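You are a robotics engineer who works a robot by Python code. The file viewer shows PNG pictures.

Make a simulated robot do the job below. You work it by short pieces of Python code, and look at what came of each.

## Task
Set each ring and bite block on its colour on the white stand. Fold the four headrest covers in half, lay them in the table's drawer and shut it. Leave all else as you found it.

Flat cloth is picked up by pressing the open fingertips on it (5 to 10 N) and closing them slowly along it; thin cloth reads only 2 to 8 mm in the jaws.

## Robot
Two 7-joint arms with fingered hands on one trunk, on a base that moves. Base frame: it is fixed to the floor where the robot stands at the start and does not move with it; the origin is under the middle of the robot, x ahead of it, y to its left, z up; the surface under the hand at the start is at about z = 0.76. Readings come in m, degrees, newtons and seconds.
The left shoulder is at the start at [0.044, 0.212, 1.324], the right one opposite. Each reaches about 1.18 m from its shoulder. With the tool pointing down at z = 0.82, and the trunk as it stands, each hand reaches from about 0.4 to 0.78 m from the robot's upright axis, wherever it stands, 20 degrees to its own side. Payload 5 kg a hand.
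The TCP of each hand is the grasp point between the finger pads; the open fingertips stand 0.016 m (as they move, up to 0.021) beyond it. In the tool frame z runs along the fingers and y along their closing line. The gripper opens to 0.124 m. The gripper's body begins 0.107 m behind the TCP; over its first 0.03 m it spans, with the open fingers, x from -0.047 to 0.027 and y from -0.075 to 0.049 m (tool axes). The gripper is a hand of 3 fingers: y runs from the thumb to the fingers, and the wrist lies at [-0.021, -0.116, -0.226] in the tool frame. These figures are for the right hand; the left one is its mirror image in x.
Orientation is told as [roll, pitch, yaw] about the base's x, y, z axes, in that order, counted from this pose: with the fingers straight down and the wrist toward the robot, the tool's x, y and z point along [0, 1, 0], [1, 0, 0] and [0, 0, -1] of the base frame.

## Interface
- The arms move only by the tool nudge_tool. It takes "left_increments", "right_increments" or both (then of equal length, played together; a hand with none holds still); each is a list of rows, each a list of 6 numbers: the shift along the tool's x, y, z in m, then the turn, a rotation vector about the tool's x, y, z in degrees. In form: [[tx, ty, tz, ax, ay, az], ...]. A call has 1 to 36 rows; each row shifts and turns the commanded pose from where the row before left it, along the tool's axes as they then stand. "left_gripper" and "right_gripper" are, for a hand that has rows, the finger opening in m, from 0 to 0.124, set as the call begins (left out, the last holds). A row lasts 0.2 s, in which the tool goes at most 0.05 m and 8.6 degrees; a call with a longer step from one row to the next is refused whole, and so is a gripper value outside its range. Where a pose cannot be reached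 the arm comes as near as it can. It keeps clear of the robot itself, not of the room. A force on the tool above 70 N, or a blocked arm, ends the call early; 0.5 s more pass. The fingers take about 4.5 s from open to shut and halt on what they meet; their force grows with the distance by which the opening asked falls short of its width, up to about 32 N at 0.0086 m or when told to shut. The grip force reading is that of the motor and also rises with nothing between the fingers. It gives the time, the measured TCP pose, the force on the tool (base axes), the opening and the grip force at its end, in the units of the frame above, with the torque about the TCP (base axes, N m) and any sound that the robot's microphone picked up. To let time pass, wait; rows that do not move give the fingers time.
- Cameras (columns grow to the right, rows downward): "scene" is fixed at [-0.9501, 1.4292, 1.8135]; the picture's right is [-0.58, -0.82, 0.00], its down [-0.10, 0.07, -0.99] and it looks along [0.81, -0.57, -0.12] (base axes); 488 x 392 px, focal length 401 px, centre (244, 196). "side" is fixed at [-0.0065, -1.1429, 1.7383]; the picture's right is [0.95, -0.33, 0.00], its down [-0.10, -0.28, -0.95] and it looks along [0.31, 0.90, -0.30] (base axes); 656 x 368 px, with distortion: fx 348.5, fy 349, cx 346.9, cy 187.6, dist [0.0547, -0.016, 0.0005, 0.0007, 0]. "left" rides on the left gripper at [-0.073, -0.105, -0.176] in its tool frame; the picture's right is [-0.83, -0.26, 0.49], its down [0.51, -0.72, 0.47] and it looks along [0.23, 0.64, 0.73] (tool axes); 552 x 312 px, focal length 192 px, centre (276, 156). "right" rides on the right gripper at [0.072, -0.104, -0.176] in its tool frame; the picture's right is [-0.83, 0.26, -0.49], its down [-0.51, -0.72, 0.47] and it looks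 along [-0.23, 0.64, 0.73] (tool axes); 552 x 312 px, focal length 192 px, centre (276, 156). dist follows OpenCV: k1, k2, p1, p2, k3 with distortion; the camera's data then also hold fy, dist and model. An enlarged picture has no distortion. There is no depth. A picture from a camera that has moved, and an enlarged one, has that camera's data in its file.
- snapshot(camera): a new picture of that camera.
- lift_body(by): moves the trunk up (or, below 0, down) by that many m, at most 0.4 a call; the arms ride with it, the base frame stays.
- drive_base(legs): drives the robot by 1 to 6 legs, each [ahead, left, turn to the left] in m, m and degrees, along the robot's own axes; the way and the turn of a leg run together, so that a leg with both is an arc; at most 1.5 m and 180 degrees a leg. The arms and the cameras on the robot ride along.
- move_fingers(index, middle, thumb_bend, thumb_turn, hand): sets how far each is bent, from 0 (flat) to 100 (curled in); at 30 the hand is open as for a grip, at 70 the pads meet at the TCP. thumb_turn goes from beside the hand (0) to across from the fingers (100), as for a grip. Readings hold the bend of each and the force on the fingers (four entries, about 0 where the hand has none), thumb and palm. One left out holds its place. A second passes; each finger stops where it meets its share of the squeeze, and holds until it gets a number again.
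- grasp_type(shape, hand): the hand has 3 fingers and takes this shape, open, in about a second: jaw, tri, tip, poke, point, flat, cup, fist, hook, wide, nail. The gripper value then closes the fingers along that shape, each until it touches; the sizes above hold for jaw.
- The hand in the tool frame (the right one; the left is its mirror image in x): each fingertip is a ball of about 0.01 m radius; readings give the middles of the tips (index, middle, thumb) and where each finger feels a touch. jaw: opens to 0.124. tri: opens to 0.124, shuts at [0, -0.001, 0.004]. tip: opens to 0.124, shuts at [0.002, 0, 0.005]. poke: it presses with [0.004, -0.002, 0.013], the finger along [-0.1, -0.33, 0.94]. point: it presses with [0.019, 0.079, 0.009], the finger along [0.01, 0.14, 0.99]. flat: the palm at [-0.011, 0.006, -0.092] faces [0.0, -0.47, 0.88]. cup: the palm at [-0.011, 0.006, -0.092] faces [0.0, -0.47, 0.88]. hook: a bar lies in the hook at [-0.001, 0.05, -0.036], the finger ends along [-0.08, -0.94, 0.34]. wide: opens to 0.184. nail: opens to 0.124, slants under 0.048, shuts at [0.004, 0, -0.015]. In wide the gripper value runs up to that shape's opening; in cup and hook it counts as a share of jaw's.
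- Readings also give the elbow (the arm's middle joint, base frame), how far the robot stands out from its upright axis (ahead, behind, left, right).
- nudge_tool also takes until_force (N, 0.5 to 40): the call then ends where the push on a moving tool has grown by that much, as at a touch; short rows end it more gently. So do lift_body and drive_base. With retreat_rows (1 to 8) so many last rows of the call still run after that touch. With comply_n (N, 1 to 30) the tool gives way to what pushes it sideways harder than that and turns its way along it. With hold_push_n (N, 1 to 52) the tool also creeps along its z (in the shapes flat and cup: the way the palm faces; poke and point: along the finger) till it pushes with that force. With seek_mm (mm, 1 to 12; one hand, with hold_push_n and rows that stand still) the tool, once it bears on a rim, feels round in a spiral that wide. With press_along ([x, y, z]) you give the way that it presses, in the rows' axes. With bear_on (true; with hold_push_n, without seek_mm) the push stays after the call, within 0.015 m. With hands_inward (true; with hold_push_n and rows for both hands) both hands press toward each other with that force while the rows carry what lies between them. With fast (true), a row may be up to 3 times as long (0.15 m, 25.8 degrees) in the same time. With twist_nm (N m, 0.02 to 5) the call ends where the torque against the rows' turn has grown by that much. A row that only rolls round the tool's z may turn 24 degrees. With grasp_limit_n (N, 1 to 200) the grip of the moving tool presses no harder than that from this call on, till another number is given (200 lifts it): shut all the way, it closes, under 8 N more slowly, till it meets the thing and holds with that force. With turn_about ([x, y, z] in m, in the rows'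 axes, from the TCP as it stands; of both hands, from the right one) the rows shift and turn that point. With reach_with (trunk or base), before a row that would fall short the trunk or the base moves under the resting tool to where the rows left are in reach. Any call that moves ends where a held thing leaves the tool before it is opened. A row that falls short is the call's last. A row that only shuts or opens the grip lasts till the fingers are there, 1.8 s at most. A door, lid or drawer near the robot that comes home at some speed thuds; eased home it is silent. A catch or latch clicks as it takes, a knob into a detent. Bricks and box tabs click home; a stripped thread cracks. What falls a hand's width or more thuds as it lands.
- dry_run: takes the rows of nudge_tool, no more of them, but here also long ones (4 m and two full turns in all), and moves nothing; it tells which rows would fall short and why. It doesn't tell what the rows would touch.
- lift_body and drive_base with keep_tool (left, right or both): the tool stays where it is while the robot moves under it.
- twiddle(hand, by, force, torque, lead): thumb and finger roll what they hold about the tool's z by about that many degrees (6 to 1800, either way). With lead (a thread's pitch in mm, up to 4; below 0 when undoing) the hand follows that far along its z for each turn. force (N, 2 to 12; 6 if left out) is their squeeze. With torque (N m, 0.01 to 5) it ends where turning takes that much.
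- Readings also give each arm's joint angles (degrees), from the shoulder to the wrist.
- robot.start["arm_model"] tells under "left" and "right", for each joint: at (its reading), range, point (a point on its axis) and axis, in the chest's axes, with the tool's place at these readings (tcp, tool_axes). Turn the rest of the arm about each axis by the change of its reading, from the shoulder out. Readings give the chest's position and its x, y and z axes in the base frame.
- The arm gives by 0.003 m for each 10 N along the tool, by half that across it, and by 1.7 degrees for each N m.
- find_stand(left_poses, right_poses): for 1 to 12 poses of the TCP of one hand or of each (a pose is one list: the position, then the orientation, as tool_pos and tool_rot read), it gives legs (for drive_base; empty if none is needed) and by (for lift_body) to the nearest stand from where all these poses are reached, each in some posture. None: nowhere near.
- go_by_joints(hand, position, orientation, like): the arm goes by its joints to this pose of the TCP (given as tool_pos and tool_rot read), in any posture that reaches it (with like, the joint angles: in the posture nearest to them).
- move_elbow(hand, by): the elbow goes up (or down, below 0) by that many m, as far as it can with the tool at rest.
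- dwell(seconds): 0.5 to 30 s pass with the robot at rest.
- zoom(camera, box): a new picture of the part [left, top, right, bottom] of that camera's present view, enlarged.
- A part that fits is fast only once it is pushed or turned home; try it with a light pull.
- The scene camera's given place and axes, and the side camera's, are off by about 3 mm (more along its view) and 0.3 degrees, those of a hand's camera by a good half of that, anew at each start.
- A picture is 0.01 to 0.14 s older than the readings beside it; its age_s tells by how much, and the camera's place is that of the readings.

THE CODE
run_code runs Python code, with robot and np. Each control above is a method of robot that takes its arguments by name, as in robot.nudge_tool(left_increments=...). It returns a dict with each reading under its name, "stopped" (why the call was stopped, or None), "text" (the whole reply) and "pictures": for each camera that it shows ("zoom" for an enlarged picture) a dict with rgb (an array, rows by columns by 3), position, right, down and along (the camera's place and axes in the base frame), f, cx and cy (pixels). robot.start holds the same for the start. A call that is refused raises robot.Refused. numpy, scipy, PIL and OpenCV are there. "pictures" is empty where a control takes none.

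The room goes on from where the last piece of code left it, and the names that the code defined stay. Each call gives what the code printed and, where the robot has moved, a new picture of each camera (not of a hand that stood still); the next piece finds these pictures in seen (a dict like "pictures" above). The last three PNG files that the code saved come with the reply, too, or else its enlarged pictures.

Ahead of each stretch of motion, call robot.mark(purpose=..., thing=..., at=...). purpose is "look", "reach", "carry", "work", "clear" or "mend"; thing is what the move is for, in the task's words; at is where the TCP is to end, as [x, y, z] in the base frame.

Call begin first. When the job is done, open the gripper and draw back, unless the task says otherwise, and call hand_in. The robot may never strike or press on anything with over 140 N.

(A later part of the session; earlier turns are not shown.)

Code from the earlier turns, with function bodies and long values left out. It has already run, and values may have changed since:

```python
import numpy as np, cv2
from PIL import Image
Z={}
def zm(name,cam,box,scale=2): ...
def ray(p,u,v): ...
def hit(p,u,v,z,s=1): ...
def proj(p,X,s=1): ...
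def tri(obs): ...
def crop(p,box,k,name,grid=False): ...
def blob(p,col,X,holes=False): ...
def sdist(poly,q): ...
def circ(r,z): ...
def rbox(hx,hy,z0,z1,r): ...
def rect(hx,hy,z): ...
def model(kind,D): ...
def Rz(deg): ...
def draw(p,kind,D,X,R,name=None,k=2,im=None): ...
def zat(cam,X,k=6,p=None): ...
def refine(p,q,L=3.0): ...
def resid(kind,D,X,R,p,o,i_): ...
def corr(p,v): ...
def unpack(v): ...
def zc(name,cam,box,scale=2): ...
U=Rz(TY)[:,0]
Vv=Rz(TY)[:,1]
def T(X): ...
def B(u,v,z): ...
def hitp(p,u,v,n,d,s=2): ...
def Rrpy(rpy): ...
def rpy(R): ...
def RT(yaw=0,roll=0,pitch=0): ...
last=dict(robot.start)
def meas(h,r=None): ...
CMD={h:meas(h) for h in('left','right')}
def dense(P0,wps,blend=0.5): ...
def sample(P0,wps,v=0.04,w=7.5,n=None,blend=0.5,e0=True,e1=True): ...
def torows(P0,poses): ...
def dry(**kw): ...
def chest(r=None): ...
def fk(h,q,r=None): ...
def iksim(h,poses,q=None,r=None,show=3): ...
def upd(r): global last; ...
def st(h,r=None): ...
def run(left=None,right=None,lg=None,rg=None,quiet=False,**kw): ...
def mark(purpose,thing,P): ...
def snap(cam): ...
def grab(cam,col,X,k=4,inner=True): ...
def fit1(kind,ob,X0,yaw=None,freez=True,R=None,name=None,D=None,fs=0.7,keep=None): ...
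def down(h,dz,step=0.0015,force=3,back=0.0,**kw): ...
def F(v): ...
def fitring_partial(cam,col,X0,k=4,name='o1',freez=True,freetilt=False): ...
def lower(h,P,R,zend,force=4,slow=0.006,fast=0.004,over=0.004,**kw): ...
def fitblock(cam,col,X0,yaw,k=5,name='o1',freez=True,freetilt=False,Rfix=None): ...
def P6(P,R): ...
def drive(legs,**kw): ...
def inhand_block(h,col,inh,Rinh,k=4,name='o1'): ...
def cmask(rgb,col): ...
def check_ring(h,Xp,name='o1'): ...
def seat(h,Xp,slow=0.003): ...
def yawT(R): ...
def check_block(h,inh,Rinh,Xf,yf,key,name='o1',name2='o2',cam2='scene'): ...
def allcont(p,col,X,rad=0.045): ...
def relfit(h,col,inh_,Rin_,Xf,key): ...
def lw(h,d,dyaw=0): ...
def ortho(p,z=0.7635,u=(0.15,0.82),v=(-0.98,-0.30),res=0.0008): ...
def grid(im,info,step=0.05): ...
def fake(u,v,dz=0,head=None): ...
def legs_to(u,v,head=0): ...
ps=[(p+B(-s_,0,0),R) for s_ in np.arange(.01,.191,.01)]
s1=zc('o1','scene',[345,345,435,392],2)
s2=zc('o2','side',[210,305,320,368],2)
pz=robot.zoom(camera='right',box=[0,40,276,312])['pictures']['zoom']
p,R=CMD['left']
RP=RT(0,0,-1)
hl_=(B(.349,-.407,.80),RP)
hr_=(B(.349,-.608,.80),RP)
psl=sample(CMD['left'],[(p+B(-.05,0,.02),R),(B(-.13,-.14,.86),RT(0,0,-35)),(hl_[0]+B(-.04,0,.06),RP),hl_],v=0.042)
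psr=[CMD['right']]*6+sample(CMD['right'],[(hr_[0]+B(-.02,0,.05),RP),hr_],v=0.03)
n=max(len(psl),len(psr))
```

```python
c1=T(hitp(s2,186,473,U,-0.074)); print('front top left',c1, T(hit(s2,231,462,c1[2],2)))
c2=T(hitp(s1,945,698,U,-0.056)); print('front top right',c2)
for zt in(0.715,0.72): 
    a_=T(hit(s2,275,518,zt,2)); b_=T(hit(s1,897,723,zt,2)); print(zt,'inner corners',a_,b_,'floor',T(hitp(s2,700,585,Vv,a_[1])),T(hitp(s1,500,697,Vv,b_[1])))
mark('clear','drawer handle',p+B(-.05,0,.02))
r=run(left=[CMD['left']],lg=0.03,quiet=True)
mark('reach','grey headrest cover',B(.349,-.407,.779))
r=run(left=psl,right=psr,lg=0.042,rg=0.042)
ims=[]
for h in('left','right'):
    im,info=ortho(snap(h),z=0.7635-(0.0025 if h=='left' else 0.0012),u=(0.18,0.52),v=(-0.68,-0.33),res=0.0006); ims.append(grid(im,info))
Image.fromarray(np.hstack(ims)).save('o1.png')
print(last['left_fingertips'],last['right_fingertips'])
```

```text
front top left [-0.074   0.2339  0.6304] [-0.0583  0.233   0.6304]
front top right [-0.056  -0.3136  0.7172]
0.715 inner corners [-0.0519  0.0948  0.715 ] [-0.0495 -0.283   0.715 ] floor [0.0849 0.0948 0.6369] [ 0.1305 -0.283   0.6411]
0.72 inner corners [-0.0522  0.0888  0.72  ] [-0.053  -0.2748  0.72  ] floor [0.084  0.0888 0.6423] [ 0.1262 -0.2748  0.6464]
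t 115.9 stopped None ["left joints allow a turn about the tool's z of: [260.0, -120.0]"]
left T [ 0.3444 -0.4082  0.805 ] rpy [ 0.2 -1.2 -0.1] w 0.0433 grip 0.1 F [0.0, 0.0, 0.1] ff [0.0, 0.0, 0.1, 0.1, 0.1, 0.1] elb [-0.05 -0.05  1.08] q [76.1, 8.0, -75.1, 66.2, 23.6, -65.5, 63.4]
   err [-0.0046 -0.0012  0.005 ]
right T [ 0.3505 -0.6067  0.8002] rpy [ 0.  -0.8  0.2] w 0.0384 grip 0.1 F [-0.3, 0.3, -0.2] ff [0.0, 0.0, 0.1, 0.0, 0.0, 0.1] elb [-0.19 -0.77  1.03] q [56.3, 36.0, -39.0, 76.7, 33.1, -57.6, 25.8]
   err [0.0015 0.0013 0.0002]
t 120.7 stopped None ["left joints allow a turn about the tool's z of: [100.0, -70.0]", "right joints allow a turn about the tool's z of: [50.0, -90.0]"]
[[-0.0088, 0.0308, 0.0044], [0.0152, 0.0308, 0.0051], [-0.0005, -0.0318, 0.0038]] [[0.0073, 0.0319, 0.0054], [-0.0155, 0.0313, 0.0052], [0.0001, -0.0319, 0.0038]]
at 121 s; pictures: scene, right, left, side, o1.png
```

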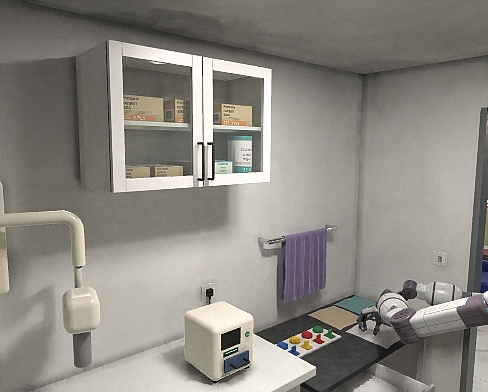

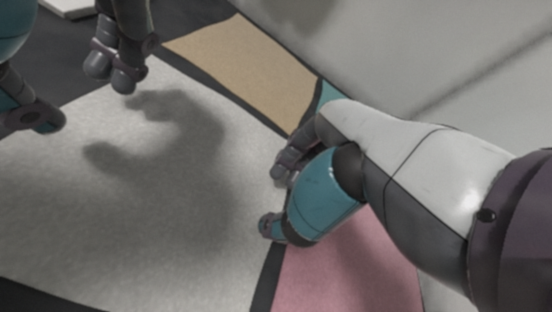

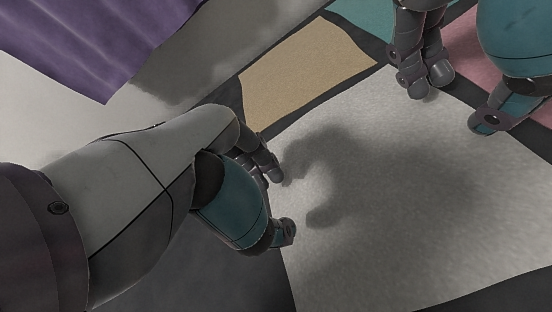

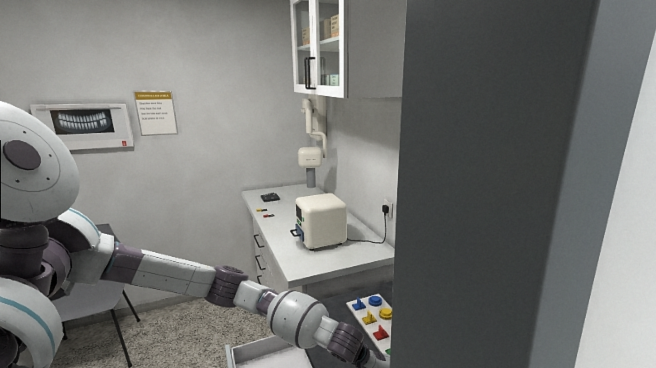

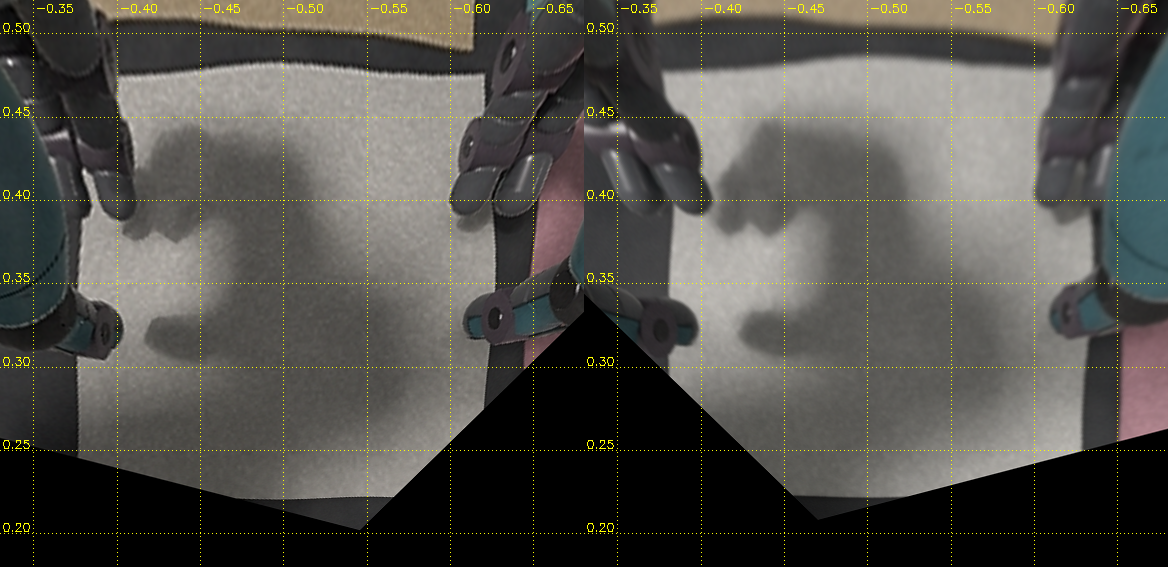

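```python
def toward(h,P,R):
    pc,Rc=CMD[h]; p,Rm=meas(h); return (P+(pc-p),R)
mark('reach','grey headrest cover',B(.3495,-.404,.779))
r=run(left=sample(CMD['left'],[toward('left',B(.3495,-.404,.7795),RP)],n=5),right=sample(CMD['right'],[toward('right',B(.350,-.607,.7795),RP)],n=5))
mark('work','grey headrest cover',B(.3495,-.404,.777))
r=run(left=[CMD['left']]*4,right=[CMD['right']]*4,hold_push_n=7)
```

```text
left T [ 0.3491 -0.4041  0.7792] rpy [-0.1 -0.9  0. ] w 0.0433 grip 0.1 F [0.1, -0.3, -0.1] ff [0.1, 0.0, 0.0, 0.0, 0.0, 0.0] elb [-0.06 -0.05  1.07] q [74.8, 7.2, -75.0, 62.8, 23.1, -62.5, 62.7]
   err [-0.0004 -0.0001 -0.0003]
right T [ 0.3502 -0.6072  0.7793] rpy [ 0.  -0.8  0.2] w 0.0384 grip 0.1 F [-0.2, 0.6, 0.1] ff [0.0, 0.0, 0.0, 0.0, 0.0, 0.0] elb [-0.19 -0.76  1.02] q [55.5, 35.2, -39.2, 74.9, 32.5, -55.6, 25.4]
   err [0.0017 0.0011 0.    ]
t 122.1 stopped None ["left joints allow a turn about the tool's z of: [90.0, -70.0]", "right joints allow a turn about the tool's z of: [50.0, -90.0]"]
left T [ 0.3485 -0.4047  0.7744] rpy [-0.2 -0.6 -0.1] w 0.041 grip 0.1 F [-0.2, 0.1, 10.7] ff [0.1, 0.1, 0.1, 0.1, 2.2, 0.1] elb [-0.06 -0.06  1.07] q [74.6, 6.8, -74.8, 61.6, 23.4, -61.9, 62.2]
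   err [-0.001  -0.0007 -0.0051]
right T [ 0.3493 -0.6071  0.7761] rpy [ 0.  -0.6  0.2] w 0.041 grip 0.1 F [0.0, -0.5, 6.9] ff [0.0, 0.1, 0.0, 0.0, 3.7, 0.0] elb [-0.19 -0.76  1.02] q [55.6, 34.9, -39.2, 74.1, 32.7, -55.4, 25.0]
   err [ 0.0008  0.0013 -0.0032]
t 123.4 stopped None ["left joints allow a turn about the tool's z of: [90.0, -70.0]", "right joints allow a turn about the tool's z of: [50.0, -90.0]"]
at 123 s; pictures: scene, right, left, side
```

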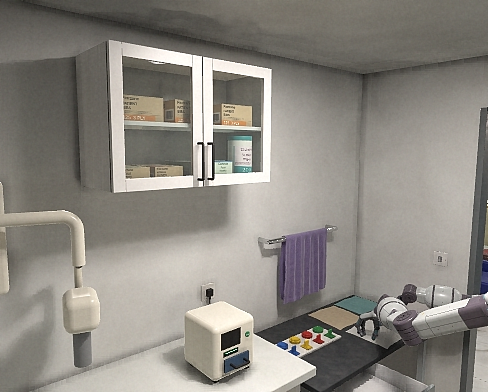

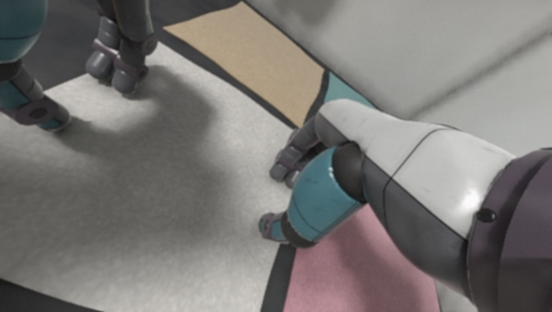

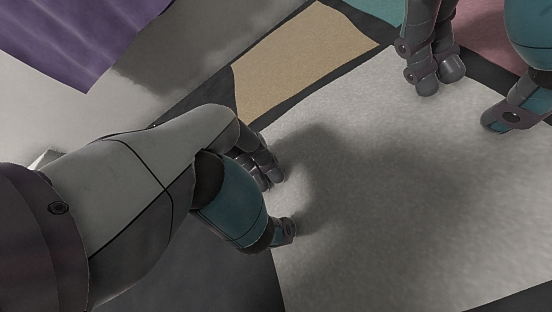

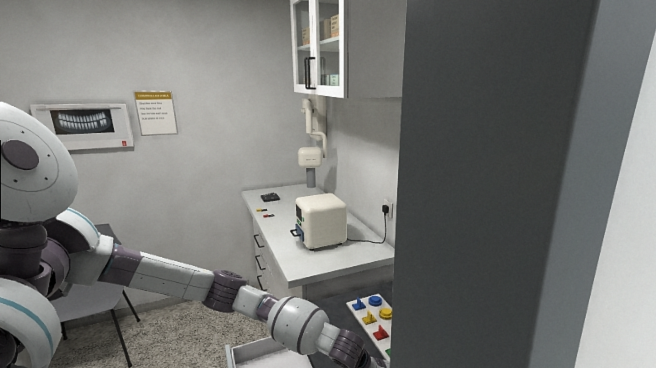

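```python
r=run(left=[CMD['left']]*10,right=[CMD['right']]*10,hold_push_n=7,lg=0.0,rg=0.0,grasp_limit_n=200)
print(last['left_fingertips'],last['right_fingertips'])
def big(cam,name,k=2):
    p=snap(cam); Image.fromarray(cv2.resize(p['rgb'],None,fx=k,fy=k,interpolation=cv2.INTER_CUBIC)).save(name+'.png'); return p
big('left','o1'); big('right','o2'); zc('o3','scene',[335,290,425,362],2)
```

```text
left T [ 0.3478 -0.4052  0.773 ] rpy [-0.2 -0.8 -0.1] w 0.0 grip 31.8 F [-3.6, -1.2, 5.7] ff [0.0, 0.0, 0.0, 0.0, 0.0, 0.0] elb [-0.06 -0.06  1.07] q [74.4, 6.7, -74.7, 61.7, 23.0, -61.8, 62.3]
   err [-0.0006 -0.0004 -0.0014]
right T [ 0.3494 -0.6058  0.776 ] rpy [ 0.1 -0.9  0.1] w 0.0 grip 31.7 F [-1.7, 0.9, 7.0] ff [0.0, 0.0, 0.1, 0.0, 0.1, 0.0] elb [-0.19 -0.76  1.02] q [55.4, 34.9, -39.2, 74.3, 32.4, -55.2, 25.3]
   err [ 0.0001  0.0013 -0.0001]
t 127.7 stopped None ["left joints allow a turn about the tool's z of: [90.0, -70.0]", "right joints allow a turn about the tool's z of: [50.0, -90.0]"]
[[-0.0079, -0.004, 0.0031], [0.0162, -0.0039, 0.002], [0.001, -0.0144, 0.0026]] [[0.0086, 0.0008, 0.0038], [-0.0169, -0.0024, 0.003], [-0.0016, -0.0075, 0.005]]
at 128 s; pictures: scene, right, left, side, o1.png, o2.png, o3.png
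```

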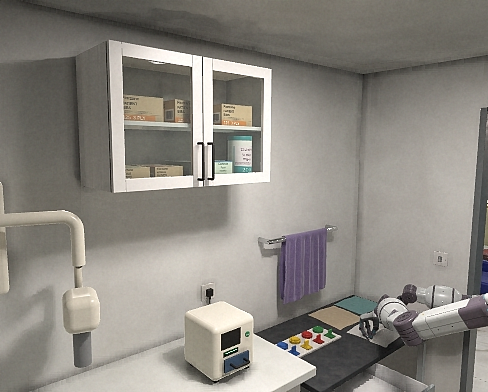

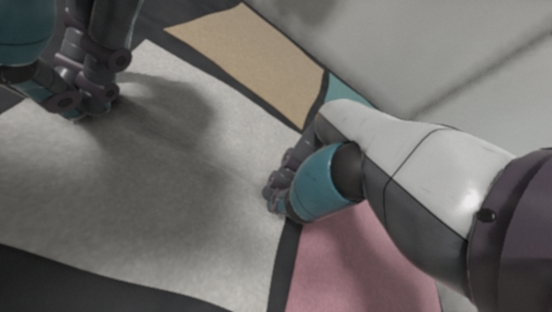

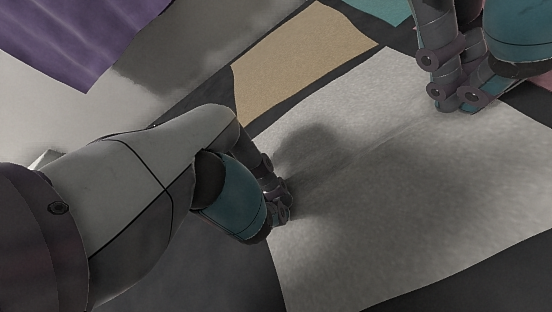

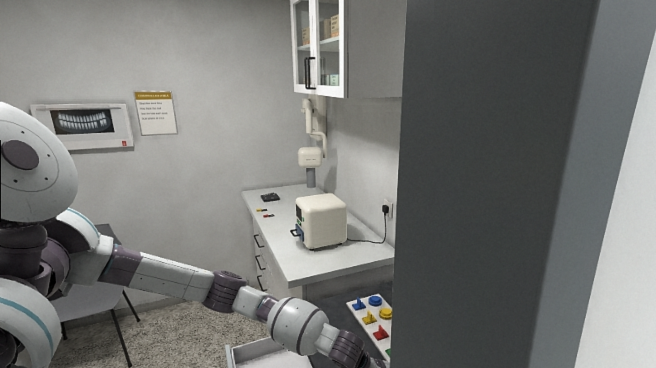

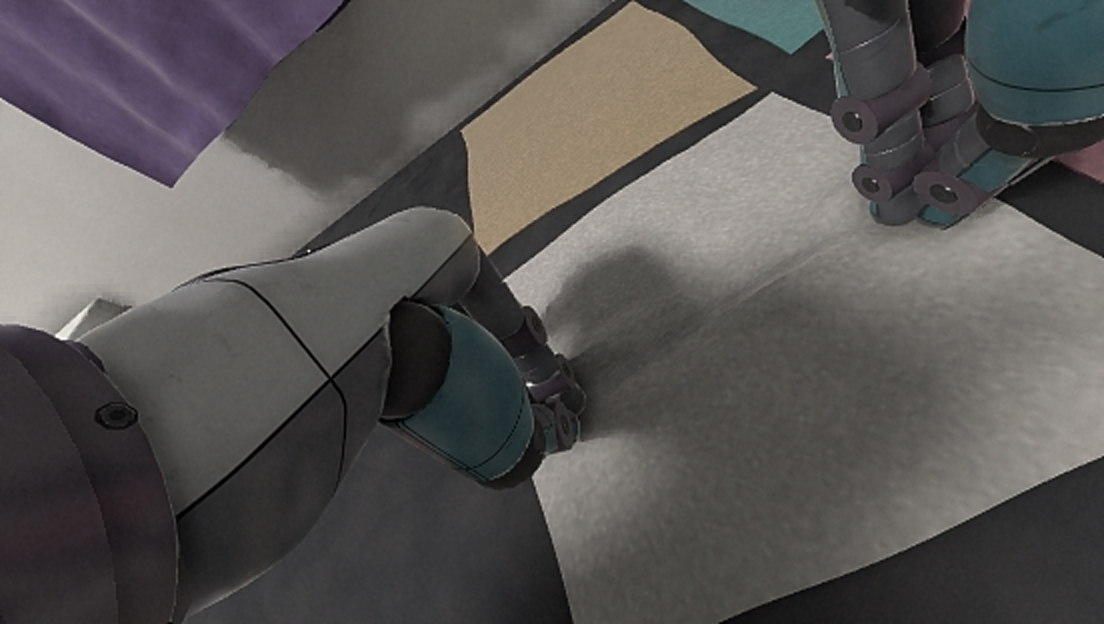

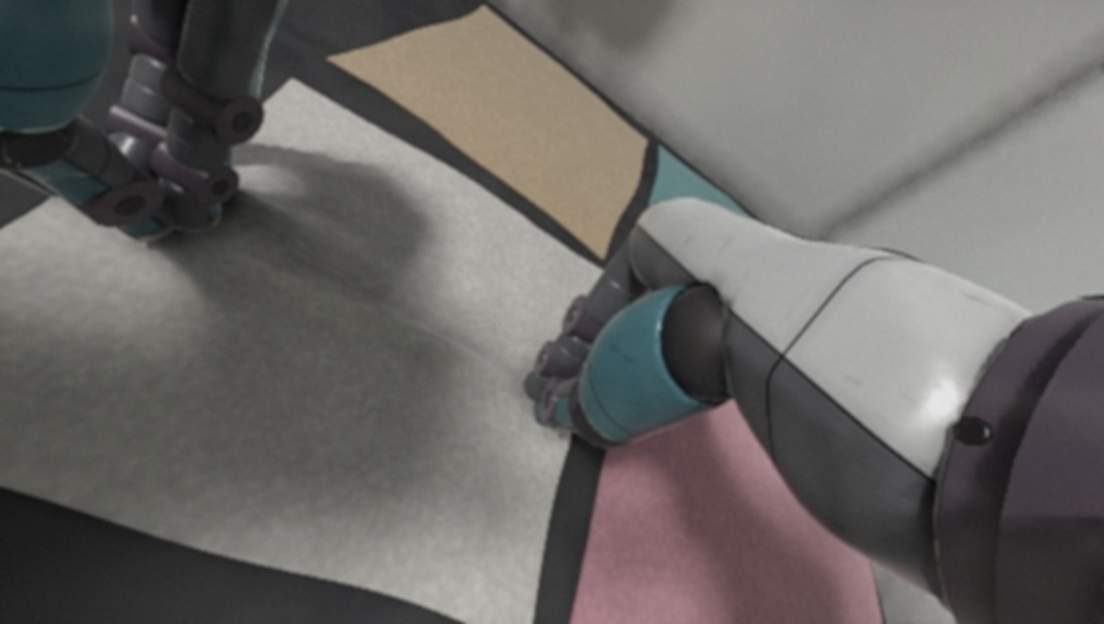

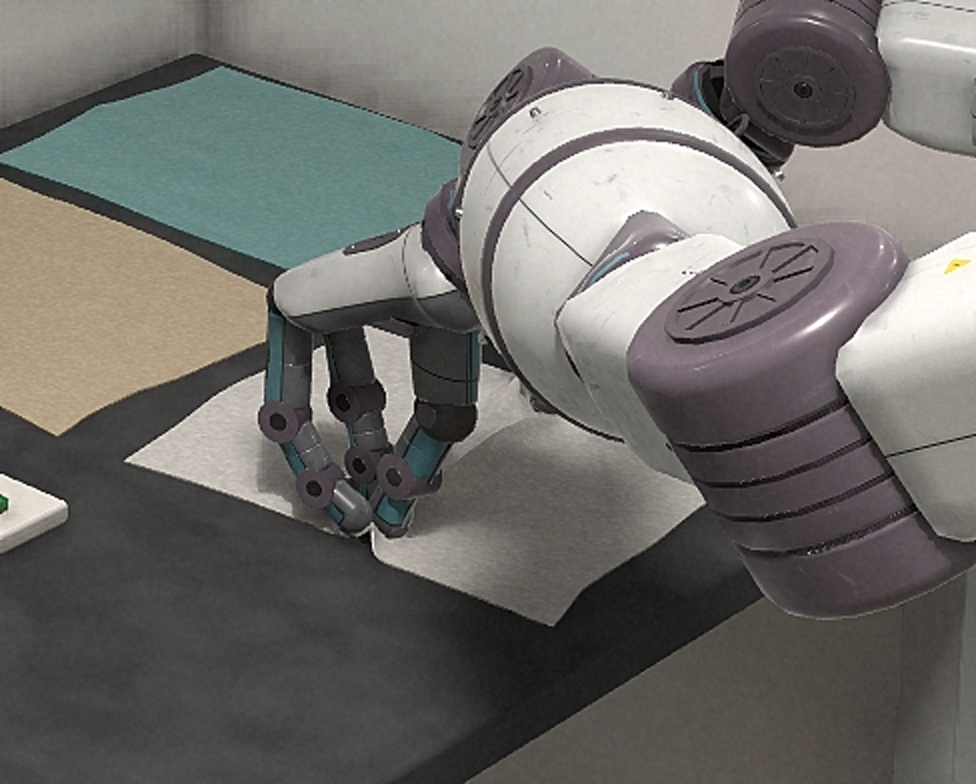

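```python
pl,Rl=CMD['left']; pr,Rr_=CMD['right']
mark('work','grey headrest cover',pl+[0,0,.15])
zs=np.cumsum([.004,.008,.012,.016,.018,.018,.018,.018,.016,.012,.008,.004])
r=run(left=[(pl+[0,0,z],Rl) for z in zs],right=[(pr+[0,0,z-.003*z/zs[-1]],Rr_) for z in zs])
big('left','o1'); big('right','o2'); zc('o3','scene',[335,280,425,352],2)
```

```text
left T [ 0.3488 -0.4042  0.819 ] rpy [-0.1 -1.  -0. ] w 0.0 grip 23.6 F [0.1, 0.2, 0.0] ff [0.1, 0.0, 0.0, 0.0, 0.0, 0.0] elb [-0.05 -0.04  1.08] q [76.0, 8.3, -72.9, 66.7, 23.9, -66.5, 61.6]
   err [ 0.001  0.001 -0.106]
right T [ 0.3498 -0.6066  0.8205] rpy [ 0.  -0.8  0.2] w 0.0 grip 11.2 F [-0.5, 0.5, -0.1] ff [0.1, 0.0, 0.0, 0.0, 0.0, 0.0] elb [-0.19 -0.77  1.03] q [56.6, 36.4, -38.0, 78.6, 33.4, -59.8, 25.7]
   err [ 0.0003 -0.0008 -0.1045]
t 129.1 stopped stopped in row 5 (left hand): the held thing left the tool; the commanded pose is now the measured one ["left joints allow a turn about the tool's z of: [100.0, -70.0]", "right joints allow a turn about the tool's z of: [50.0, -100.0]", 'stopped in row 5 (left hand): the held thing left the tool; the commanded pose is now the measured one']
at 130 s; pictures: scene, right, left, side, o1.png, o2.png, o3.png
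```

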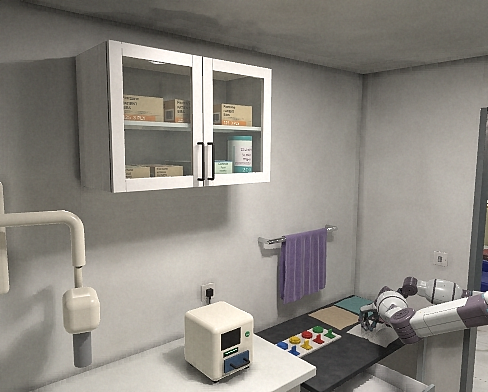

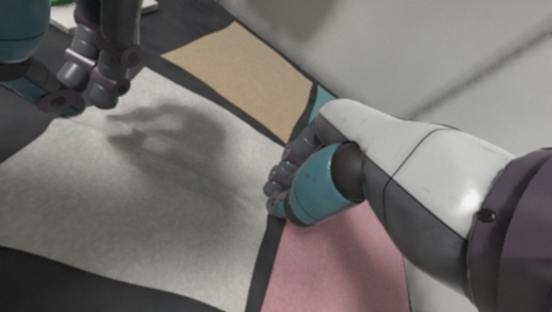

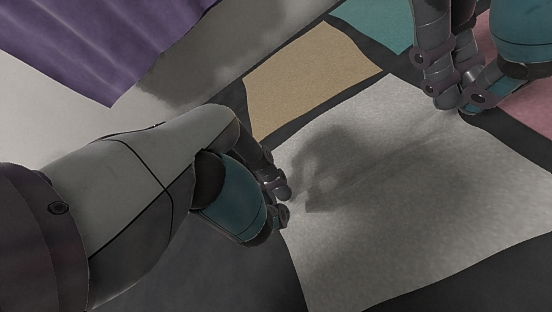

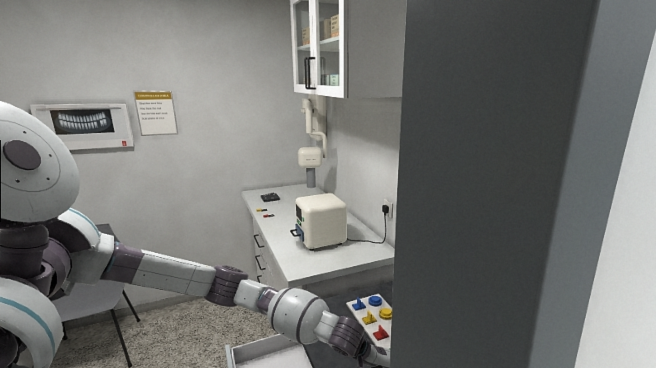

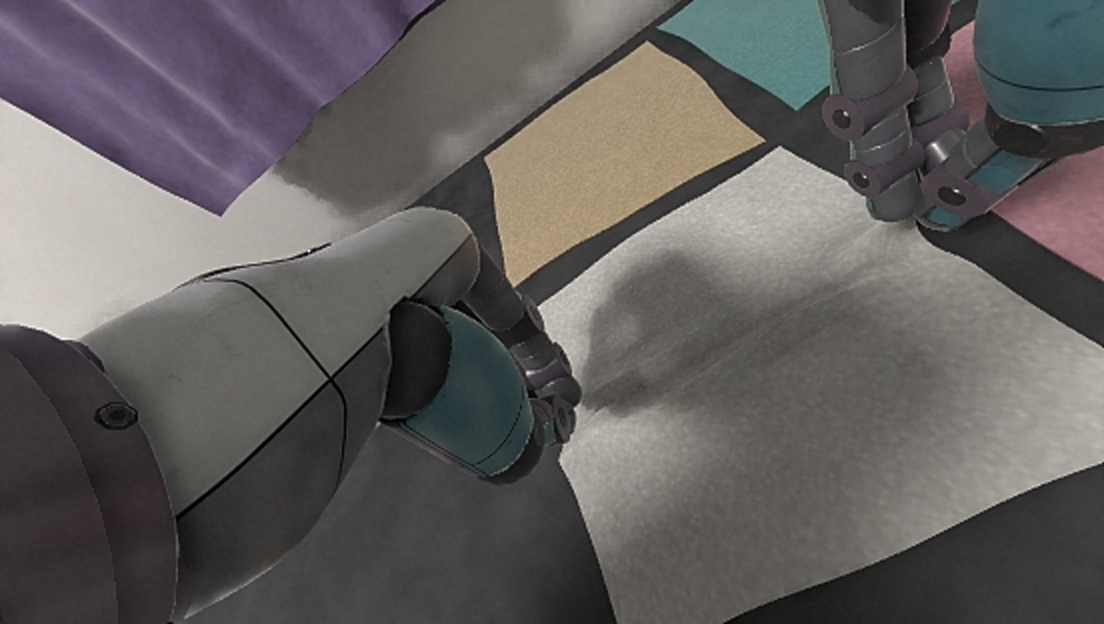

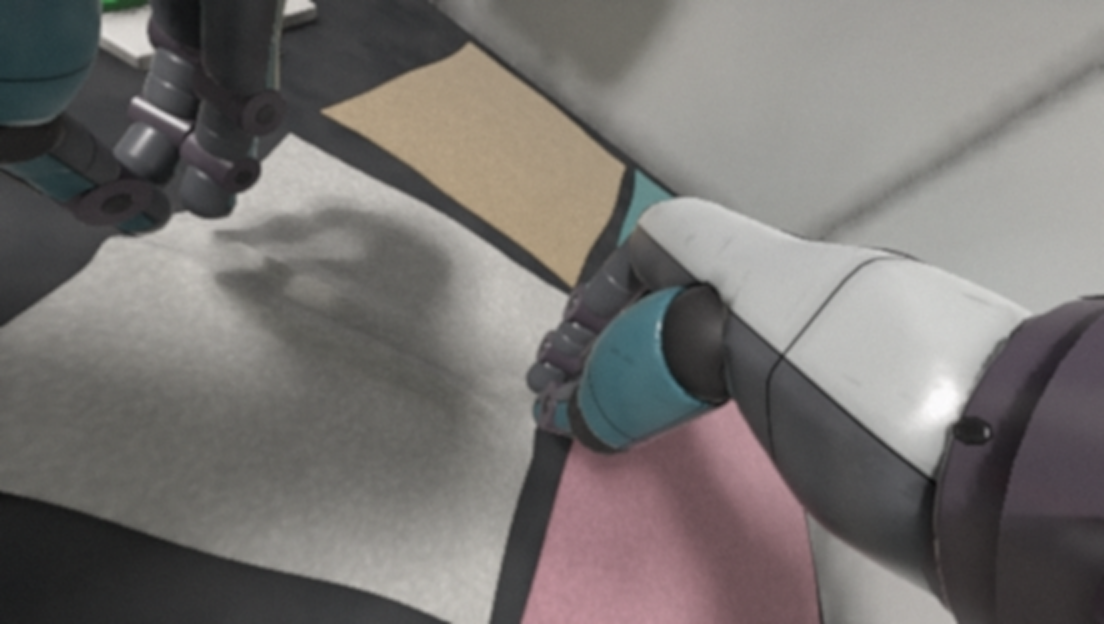

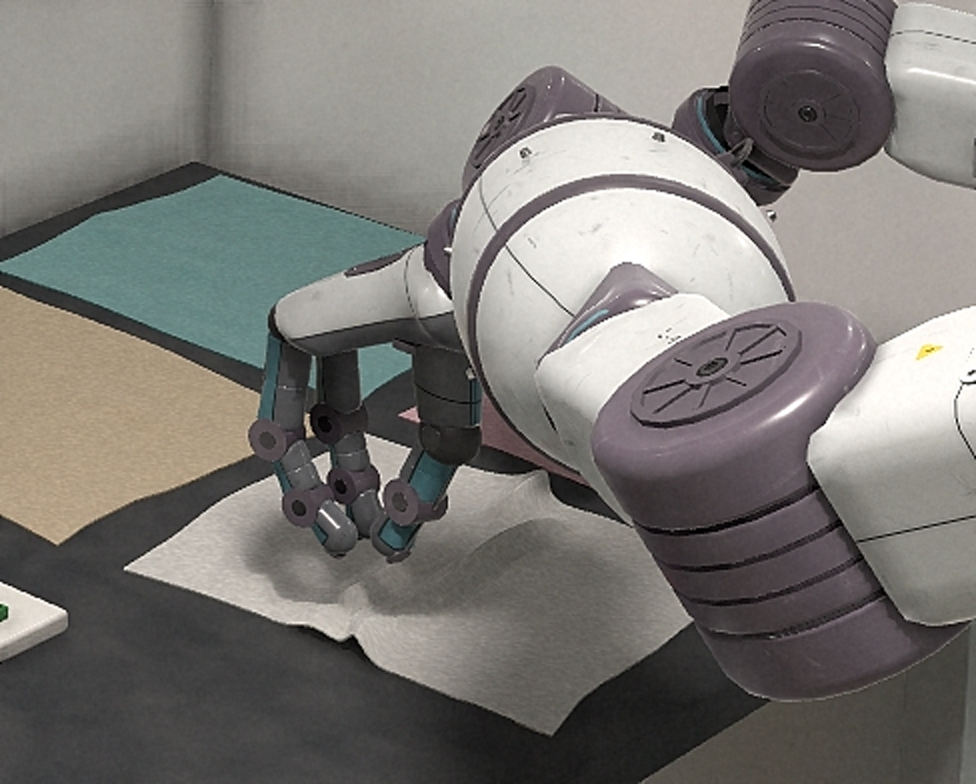

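```python
print(r['text'])
def zsave(cam,X,k,name,s=2):
    pz=zat(cam,X,k,snap(cam)); Image.fromarray(cv2.resize(pz['rgb'],None,fx=s,fy=s,interpolation=cv2.INTER_CUBIC)).save(name+'.png'); return pz
zsave('left',B(.348,-.60,.785),3,'o1'); zsave('right',B(.348,-.405,.785),2.5,'o2'); zsave('scene',B(.348,-.42,.785),6,'o3')
```

```text
clock: 129.1
left_tool_pos: [0.384, -0.3709, 0.819]
left_tool_rot: [-0.1, -1.0, 5.2]
left_ft_force: [0.1, 0.2, 0.0]
left_wrist_torque: [-0.02, 0.01, -0.03]
left_width: 0.0
left_grip_force: 23.6
left_shape: jaw
left_bend: [72.0, 73.0, 67.0, 100.0]
left_finger forces: [0.1, 0.0, 0.0, 0.0, 0.0, 0.0]
left_fingertips: [[-0.0081, -0.0001, 0.003], [0.0144, -0.0024, 0.0016], [0.0012, -0.0103, 0.001]]
left_joint angles: [76.0, 8.3, -72.9, 66.7, 23.9, -66.5, 61.6]
left_elbow: [-0.05, -0.0489, 1.081]
right_tool_pos: [0.4033, -0.5724, 0.8205]
right_tool_rot: [0.0, -0.8, 5.4]
right_ft_force: [-0.5, 0.5, -0.1]
right_wrist_torque: [-0.07, -0.09, -0.05]
right_width: 0.0
right_grip_force: 11.2
right_shape: jaw
right_bend: [70.0, 71.0, 70.0, 100.0]
right_finger forces: [0.1, 0.0, 0.0, 0.0, 0.0, 0.0]
right_fingertips: [[0.0093, 0.0058, 0.0065], [-0.0167, 0.0053, 0.0053], [-0.0023, -0.0081, 0.0038]]
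right_joint angles: [56.6, 36.4, -38.0, 78.6, 33.4, -59.8, 25.7]
right_elbow: [-0.118, -0.7839, 1.032]
left joints allow a turn about the tool's z of: [100.0, -70.0]
right joints allow a turn about the tool's z of: [50.0, -100.0]
trunk travel left (down, up): [-0.51, 0.053]
robot x, y, heading: [-0.4808, -0.3399, 5.8]
stands out: [0.91, 0.26, 0.33, 0.57]
chest position: [-0.4547, -0.3377, 1.3312]
chest axes: [[0.947, 0.0948, -0.3069], [-0.0996, 0.995, 0.0], [0.3054, 0.0306, 0.9517]]
stopped in row 5 (left hand): the held thing left the tool; the commanded pose is now the measured one
at 130 s; pictures: o1.png, o2.png, o3.png
```

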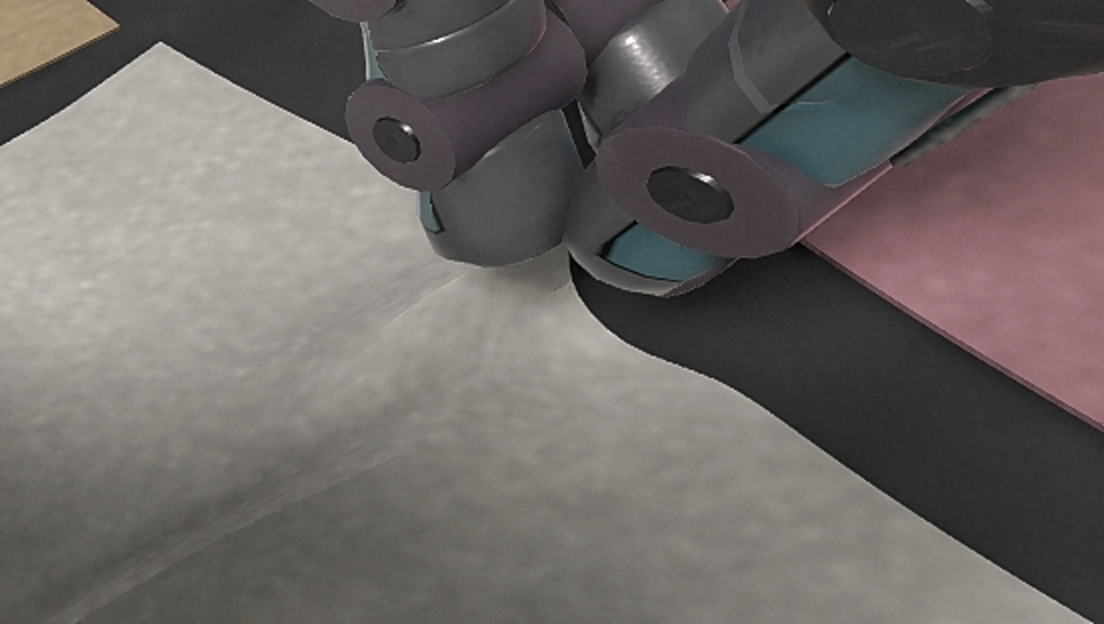

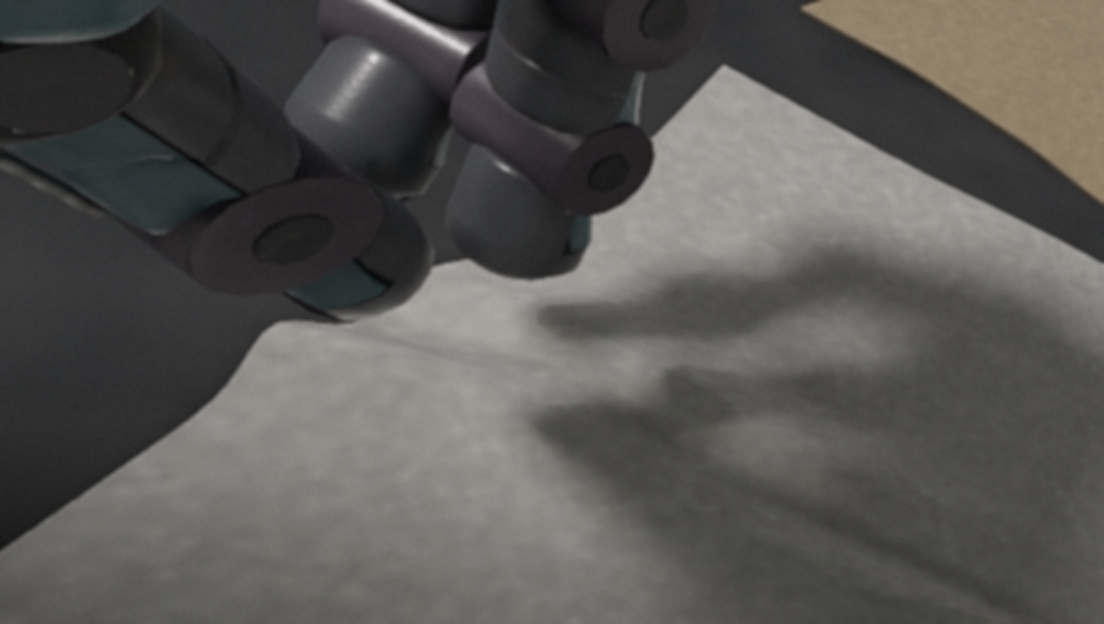

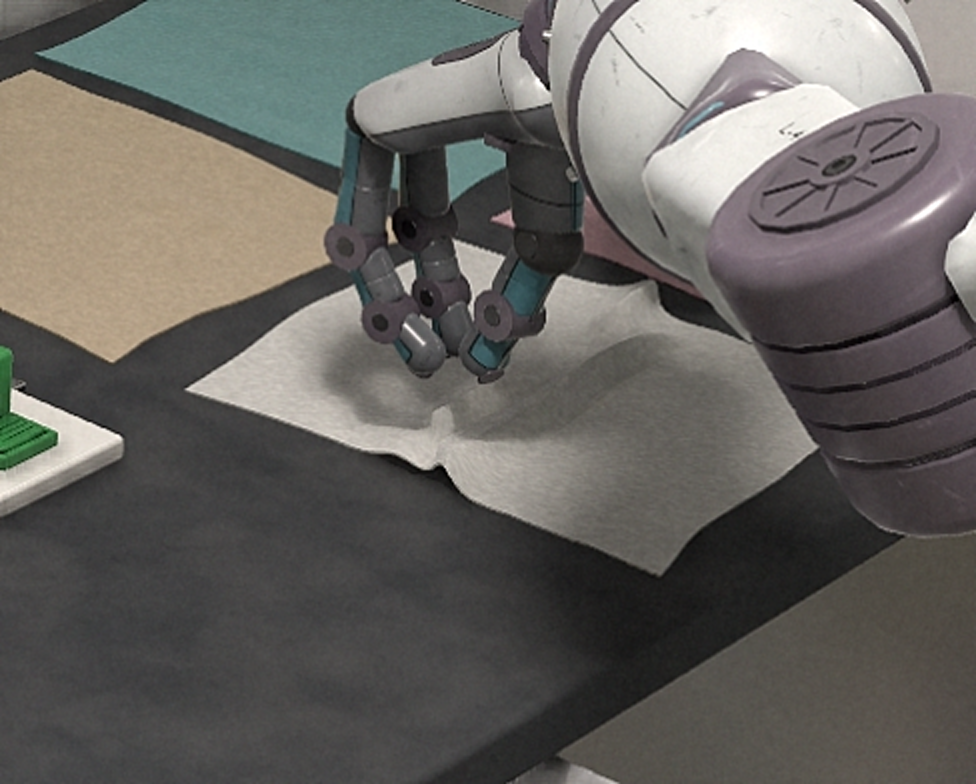

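```python
r=robot.snapshot(camera='left'); print(r['text']); print(r.keys())
zsave('left',B(.348,-.405,.81),5,'o1'); zsave('right',B(.348,-.61,.81),5,'o2')
ims=[]
for h in('left','right'):
    im,info=ortho(snap(h),z=0.7635-(0.0025 if h=='left' else 0.0012),u=(0.18,0.52),v=(-0.68,-0.33),res=0.0006); ims.append(grid(im,info))
Image.fromarray(np.hstack(ims)).save('o3.png')
```

```text
taken
dict_keys(['stopped', 'text', 'taken', 'pictures'])
at 130 s; pictures: o1.png, o2.png, o3.png
```

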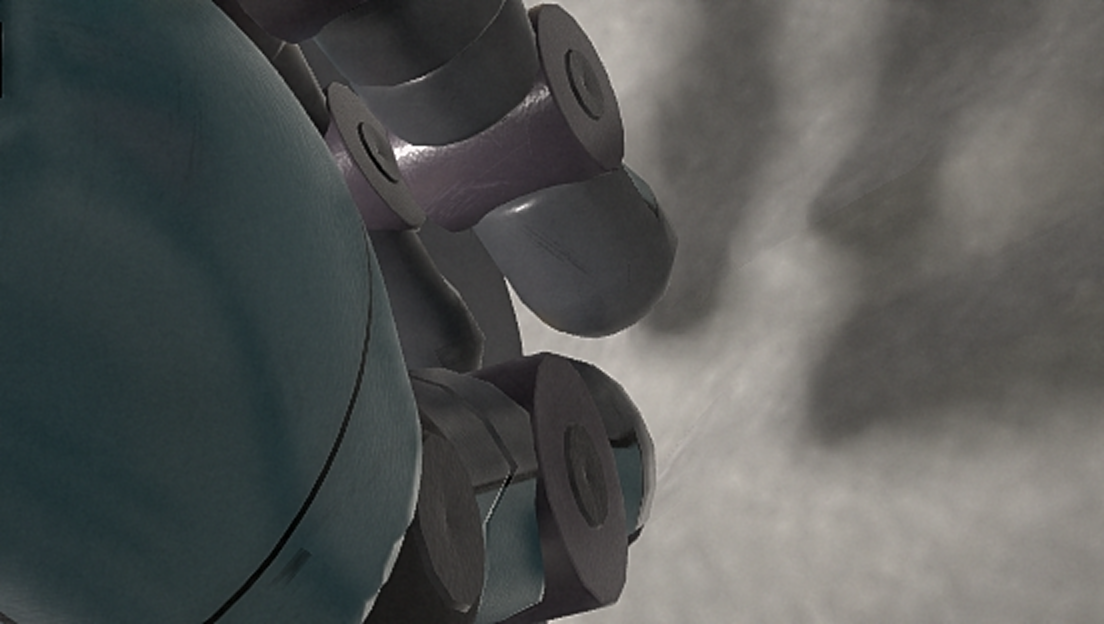

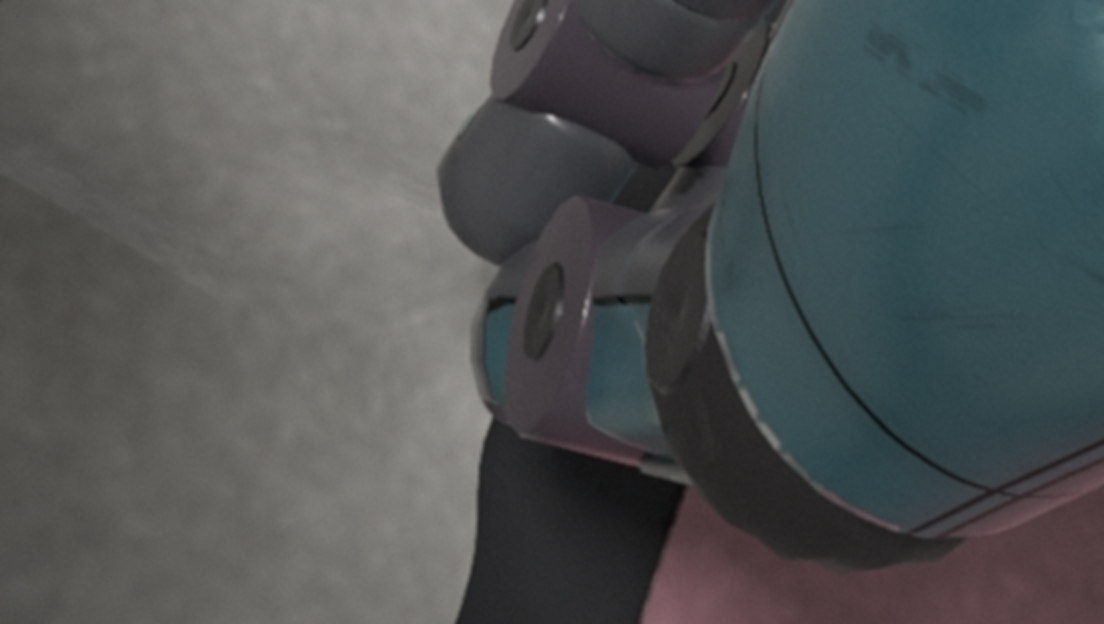

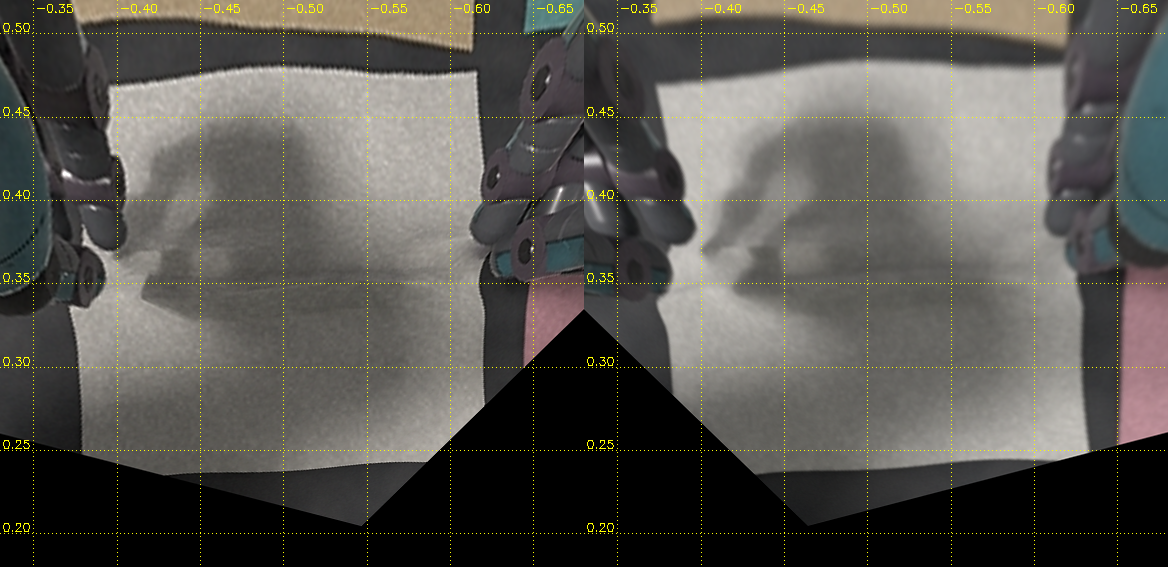

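```python
RP=RT(0,0,1.5)
mark('mend','grey headrest cover',B(.357,-.406,.777))
r=run(left=sample(CMD['left'],[toward('left',B(.357,-.406,.780),RP)],n=10),right=sample(CMD['right'],[toward('right',B(.359,-.604,.780),RP)],n=10),lg=0.055,rg=0.055)
def wrench(h): return np.array(last[h+'_ft_force'],float),np.array(last[h+'_wrist_torque'],float)
W0={h:wrench(h) for h in CMD}
r=run(left=[CMD['left']]*5,right=[CMD['right']]*5,hold_push_n=8)
def share():
    for h in CMD:
        F_,t_=wrench(h); F_=F_-W0[h][0]; t_=t_-W0[h][1]
        Ft=T(F_); tt=T(t_)
        print(h,'F',Ft.round(1),'tau',tt.round(2),'centre of pressure u,v',round((-tt[1]-0.015*Ft[0])/Ft[2],4),round((tt[0]-0.015*Ft[1])/Ft[2],4),last[h+'_fingertips'])
share(); print(r['text'])
```

```text
left T [ 0.3571 -0.4059  0.7801] rpy [-0.3  1.5 -0.1] w 0.0536 grip 0.2 F [0.1, 0.0, 0.2] ff [0.0, 0.1, 0.0, 0.0, 0.0, 0.0] elb [-0.06 -0.07  1.07] q [74.9, 5.4, -72.3, 59.1, 25.3, -62.6, 58.6]
   err [0.0001 0.0001 0.0001]
right T [ 0.3595 -0.6038  0.7803] rpy [-0.1  1.5  0.2] w 0.0543 grip 0.1 F [-0.3, 0.2, 0.3] ff [0.0, 0.0, 0.0, 0.0, 0.0, 0.0] elb [-0.18 -0.75  1.03] q [57.5, 33.4, -39.0, 71.7, 33.7, -57.7, 23.1]
   err [0.0005 0.0002 0.0003]
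t 132.3 stopped None ["left joints allow a turn about the tool's z of: [80.0, -60.0]", "right joints allow a turn about the tool's z of: [50.0, -80.0]"]
left T [ 0.3571 -0.4065  0.7746] rpy [-0.2  0.7 -0.1] w 0.0547 grip 0.0 F [1.1, 0.8, 9.2] ff [0.2, 0.0, 0.0, 0.0, 0.0, 0.0] elb [-0.06 -0.07  1.07] q [74.5, 5.1, -72.5, 58.3, 24.3, -61.6, 59.0]
   err [ 0.0001 -0.0005 -0.0054]
right T [ 0.3592 -0.6038  0.7759] rpy [-0.1  0.7  0.1] w 0.0555 grip 0.1 F [1.2, -1.2, 9.0] ff [1.5, 0.0, 0.0, 0.0, 0.1, 0.0] elb [-0.18 -0.75  1.02] q [57.0, 33.2, -38.9, 71.4, 33.1, -56.4, 23.3]
   err [ 0.0002  0.0002 -0.0041]
t 133.7 stopped None ["left joints allow a turn about the tool's z of: [80.0, -60.0]", "right joints allow a turn about the tool's z of: [50.0, -80.0]"]
left F [1.1 0.7 9. ] tau [ 0.08 -0.4   0.  ] centre of pressure u,v 0.0426 0.0082 [[-0.009, 0.0374, 0.005], [0.0163, 0.0372, 0.0051], [-0.0003, -0.0387, 0.0039]]
right F [ 1.4 -1.5  8.7] tau [ 0.04 -0.26 -0.04] centre of pressure u,v 0.028 0.0068 [[0.009, 0.037, 0.0052], [-0.0162, 0.0366, 0.0041], [-0.0002, -0.0372, 0.003]]
clock: 133.7
left_tool_pos: [0.3925, -0.3725, 0.7746]
left_tool_rot: [-0.2, 0.7, 5.1]
left_ft_force: [1.1, 0.8, 9.2]
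left_mean force: [0.63, 0.27, 5.08]
left_wrist_torque: [0.13, -0.35, 0.01]
left_width: 0.0547
left_grip_force: 0.0
left_shape: jaw
left_bend: [52.0, 52.0, 52.0, 100.0]
left_finger forces: [0.2, 0.0, 0.0, 0.0, 0.0, 0.0]
left_fingertips: [[-0.009, 0.0374, 0.005], [0.0163, 0.0372, 0.0051], [-0.0003, -0.0387, 0.0039]]
left_joint angles: [74.5, 5.1, -72.5, 58.3, 24.3, -61.6, 59.0]
left_elbow: [-0.0529, -0.0759, 1.071]
right_tool_pos: [0.4124, -0.5688, 0.7759]
right_tool_rot: [-0.1, 0.7, 5.3]
right_ft_force: [1.2, -1.2, 9.0]
right_mean force: [0.64, -0.03, 5.28]
right_wrist_torque: [0.02, -0.3, -0.06]
right_width: 0.0555
right_grip_force: 0.1
right_shape: jaw
right_bend: [52.0, 52.0, 52.0, 100.0]
right_finger forces: [1.5, 0.0, 0.0, 0.0, 0.1, 0.0]
right_fingertips: [[0.009, 0.037, 0.0052], [-0.0162, 0.0366, 0.0041], [-0.0002, -0.0372, 0.003]]
right_touch: [[0.0133, 0.0391, 0.0161], -, -]
right_joint angles: [57.0, 33.2, -38.9, 71.4, 33.1, -56.4, 23.3]
right_elbow: [-0.109, -0.76, 1.0229]
left joints allow a turn about the tool's z of: [80.0, -60.0]
right joints allow a turn about the tool's z of: [50.0, -80.0]
trunk travel left (down, up): [-0.51, 0.053]
robot x, y, heading: [-0.4807, -0.3399, 5.8]
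stands out: [0.95, 0.26, 0.31, 0.55]
chest position: [-0.4566, -0.3375, 1.3314]
chest axes: [[0.9478, 0.0947, -0.3046], [-0.0995, 0.995, -0.0003], [0.3031, 0.0306, 0.9525]]
at 134 s; pictures: scene, right, left, side
```

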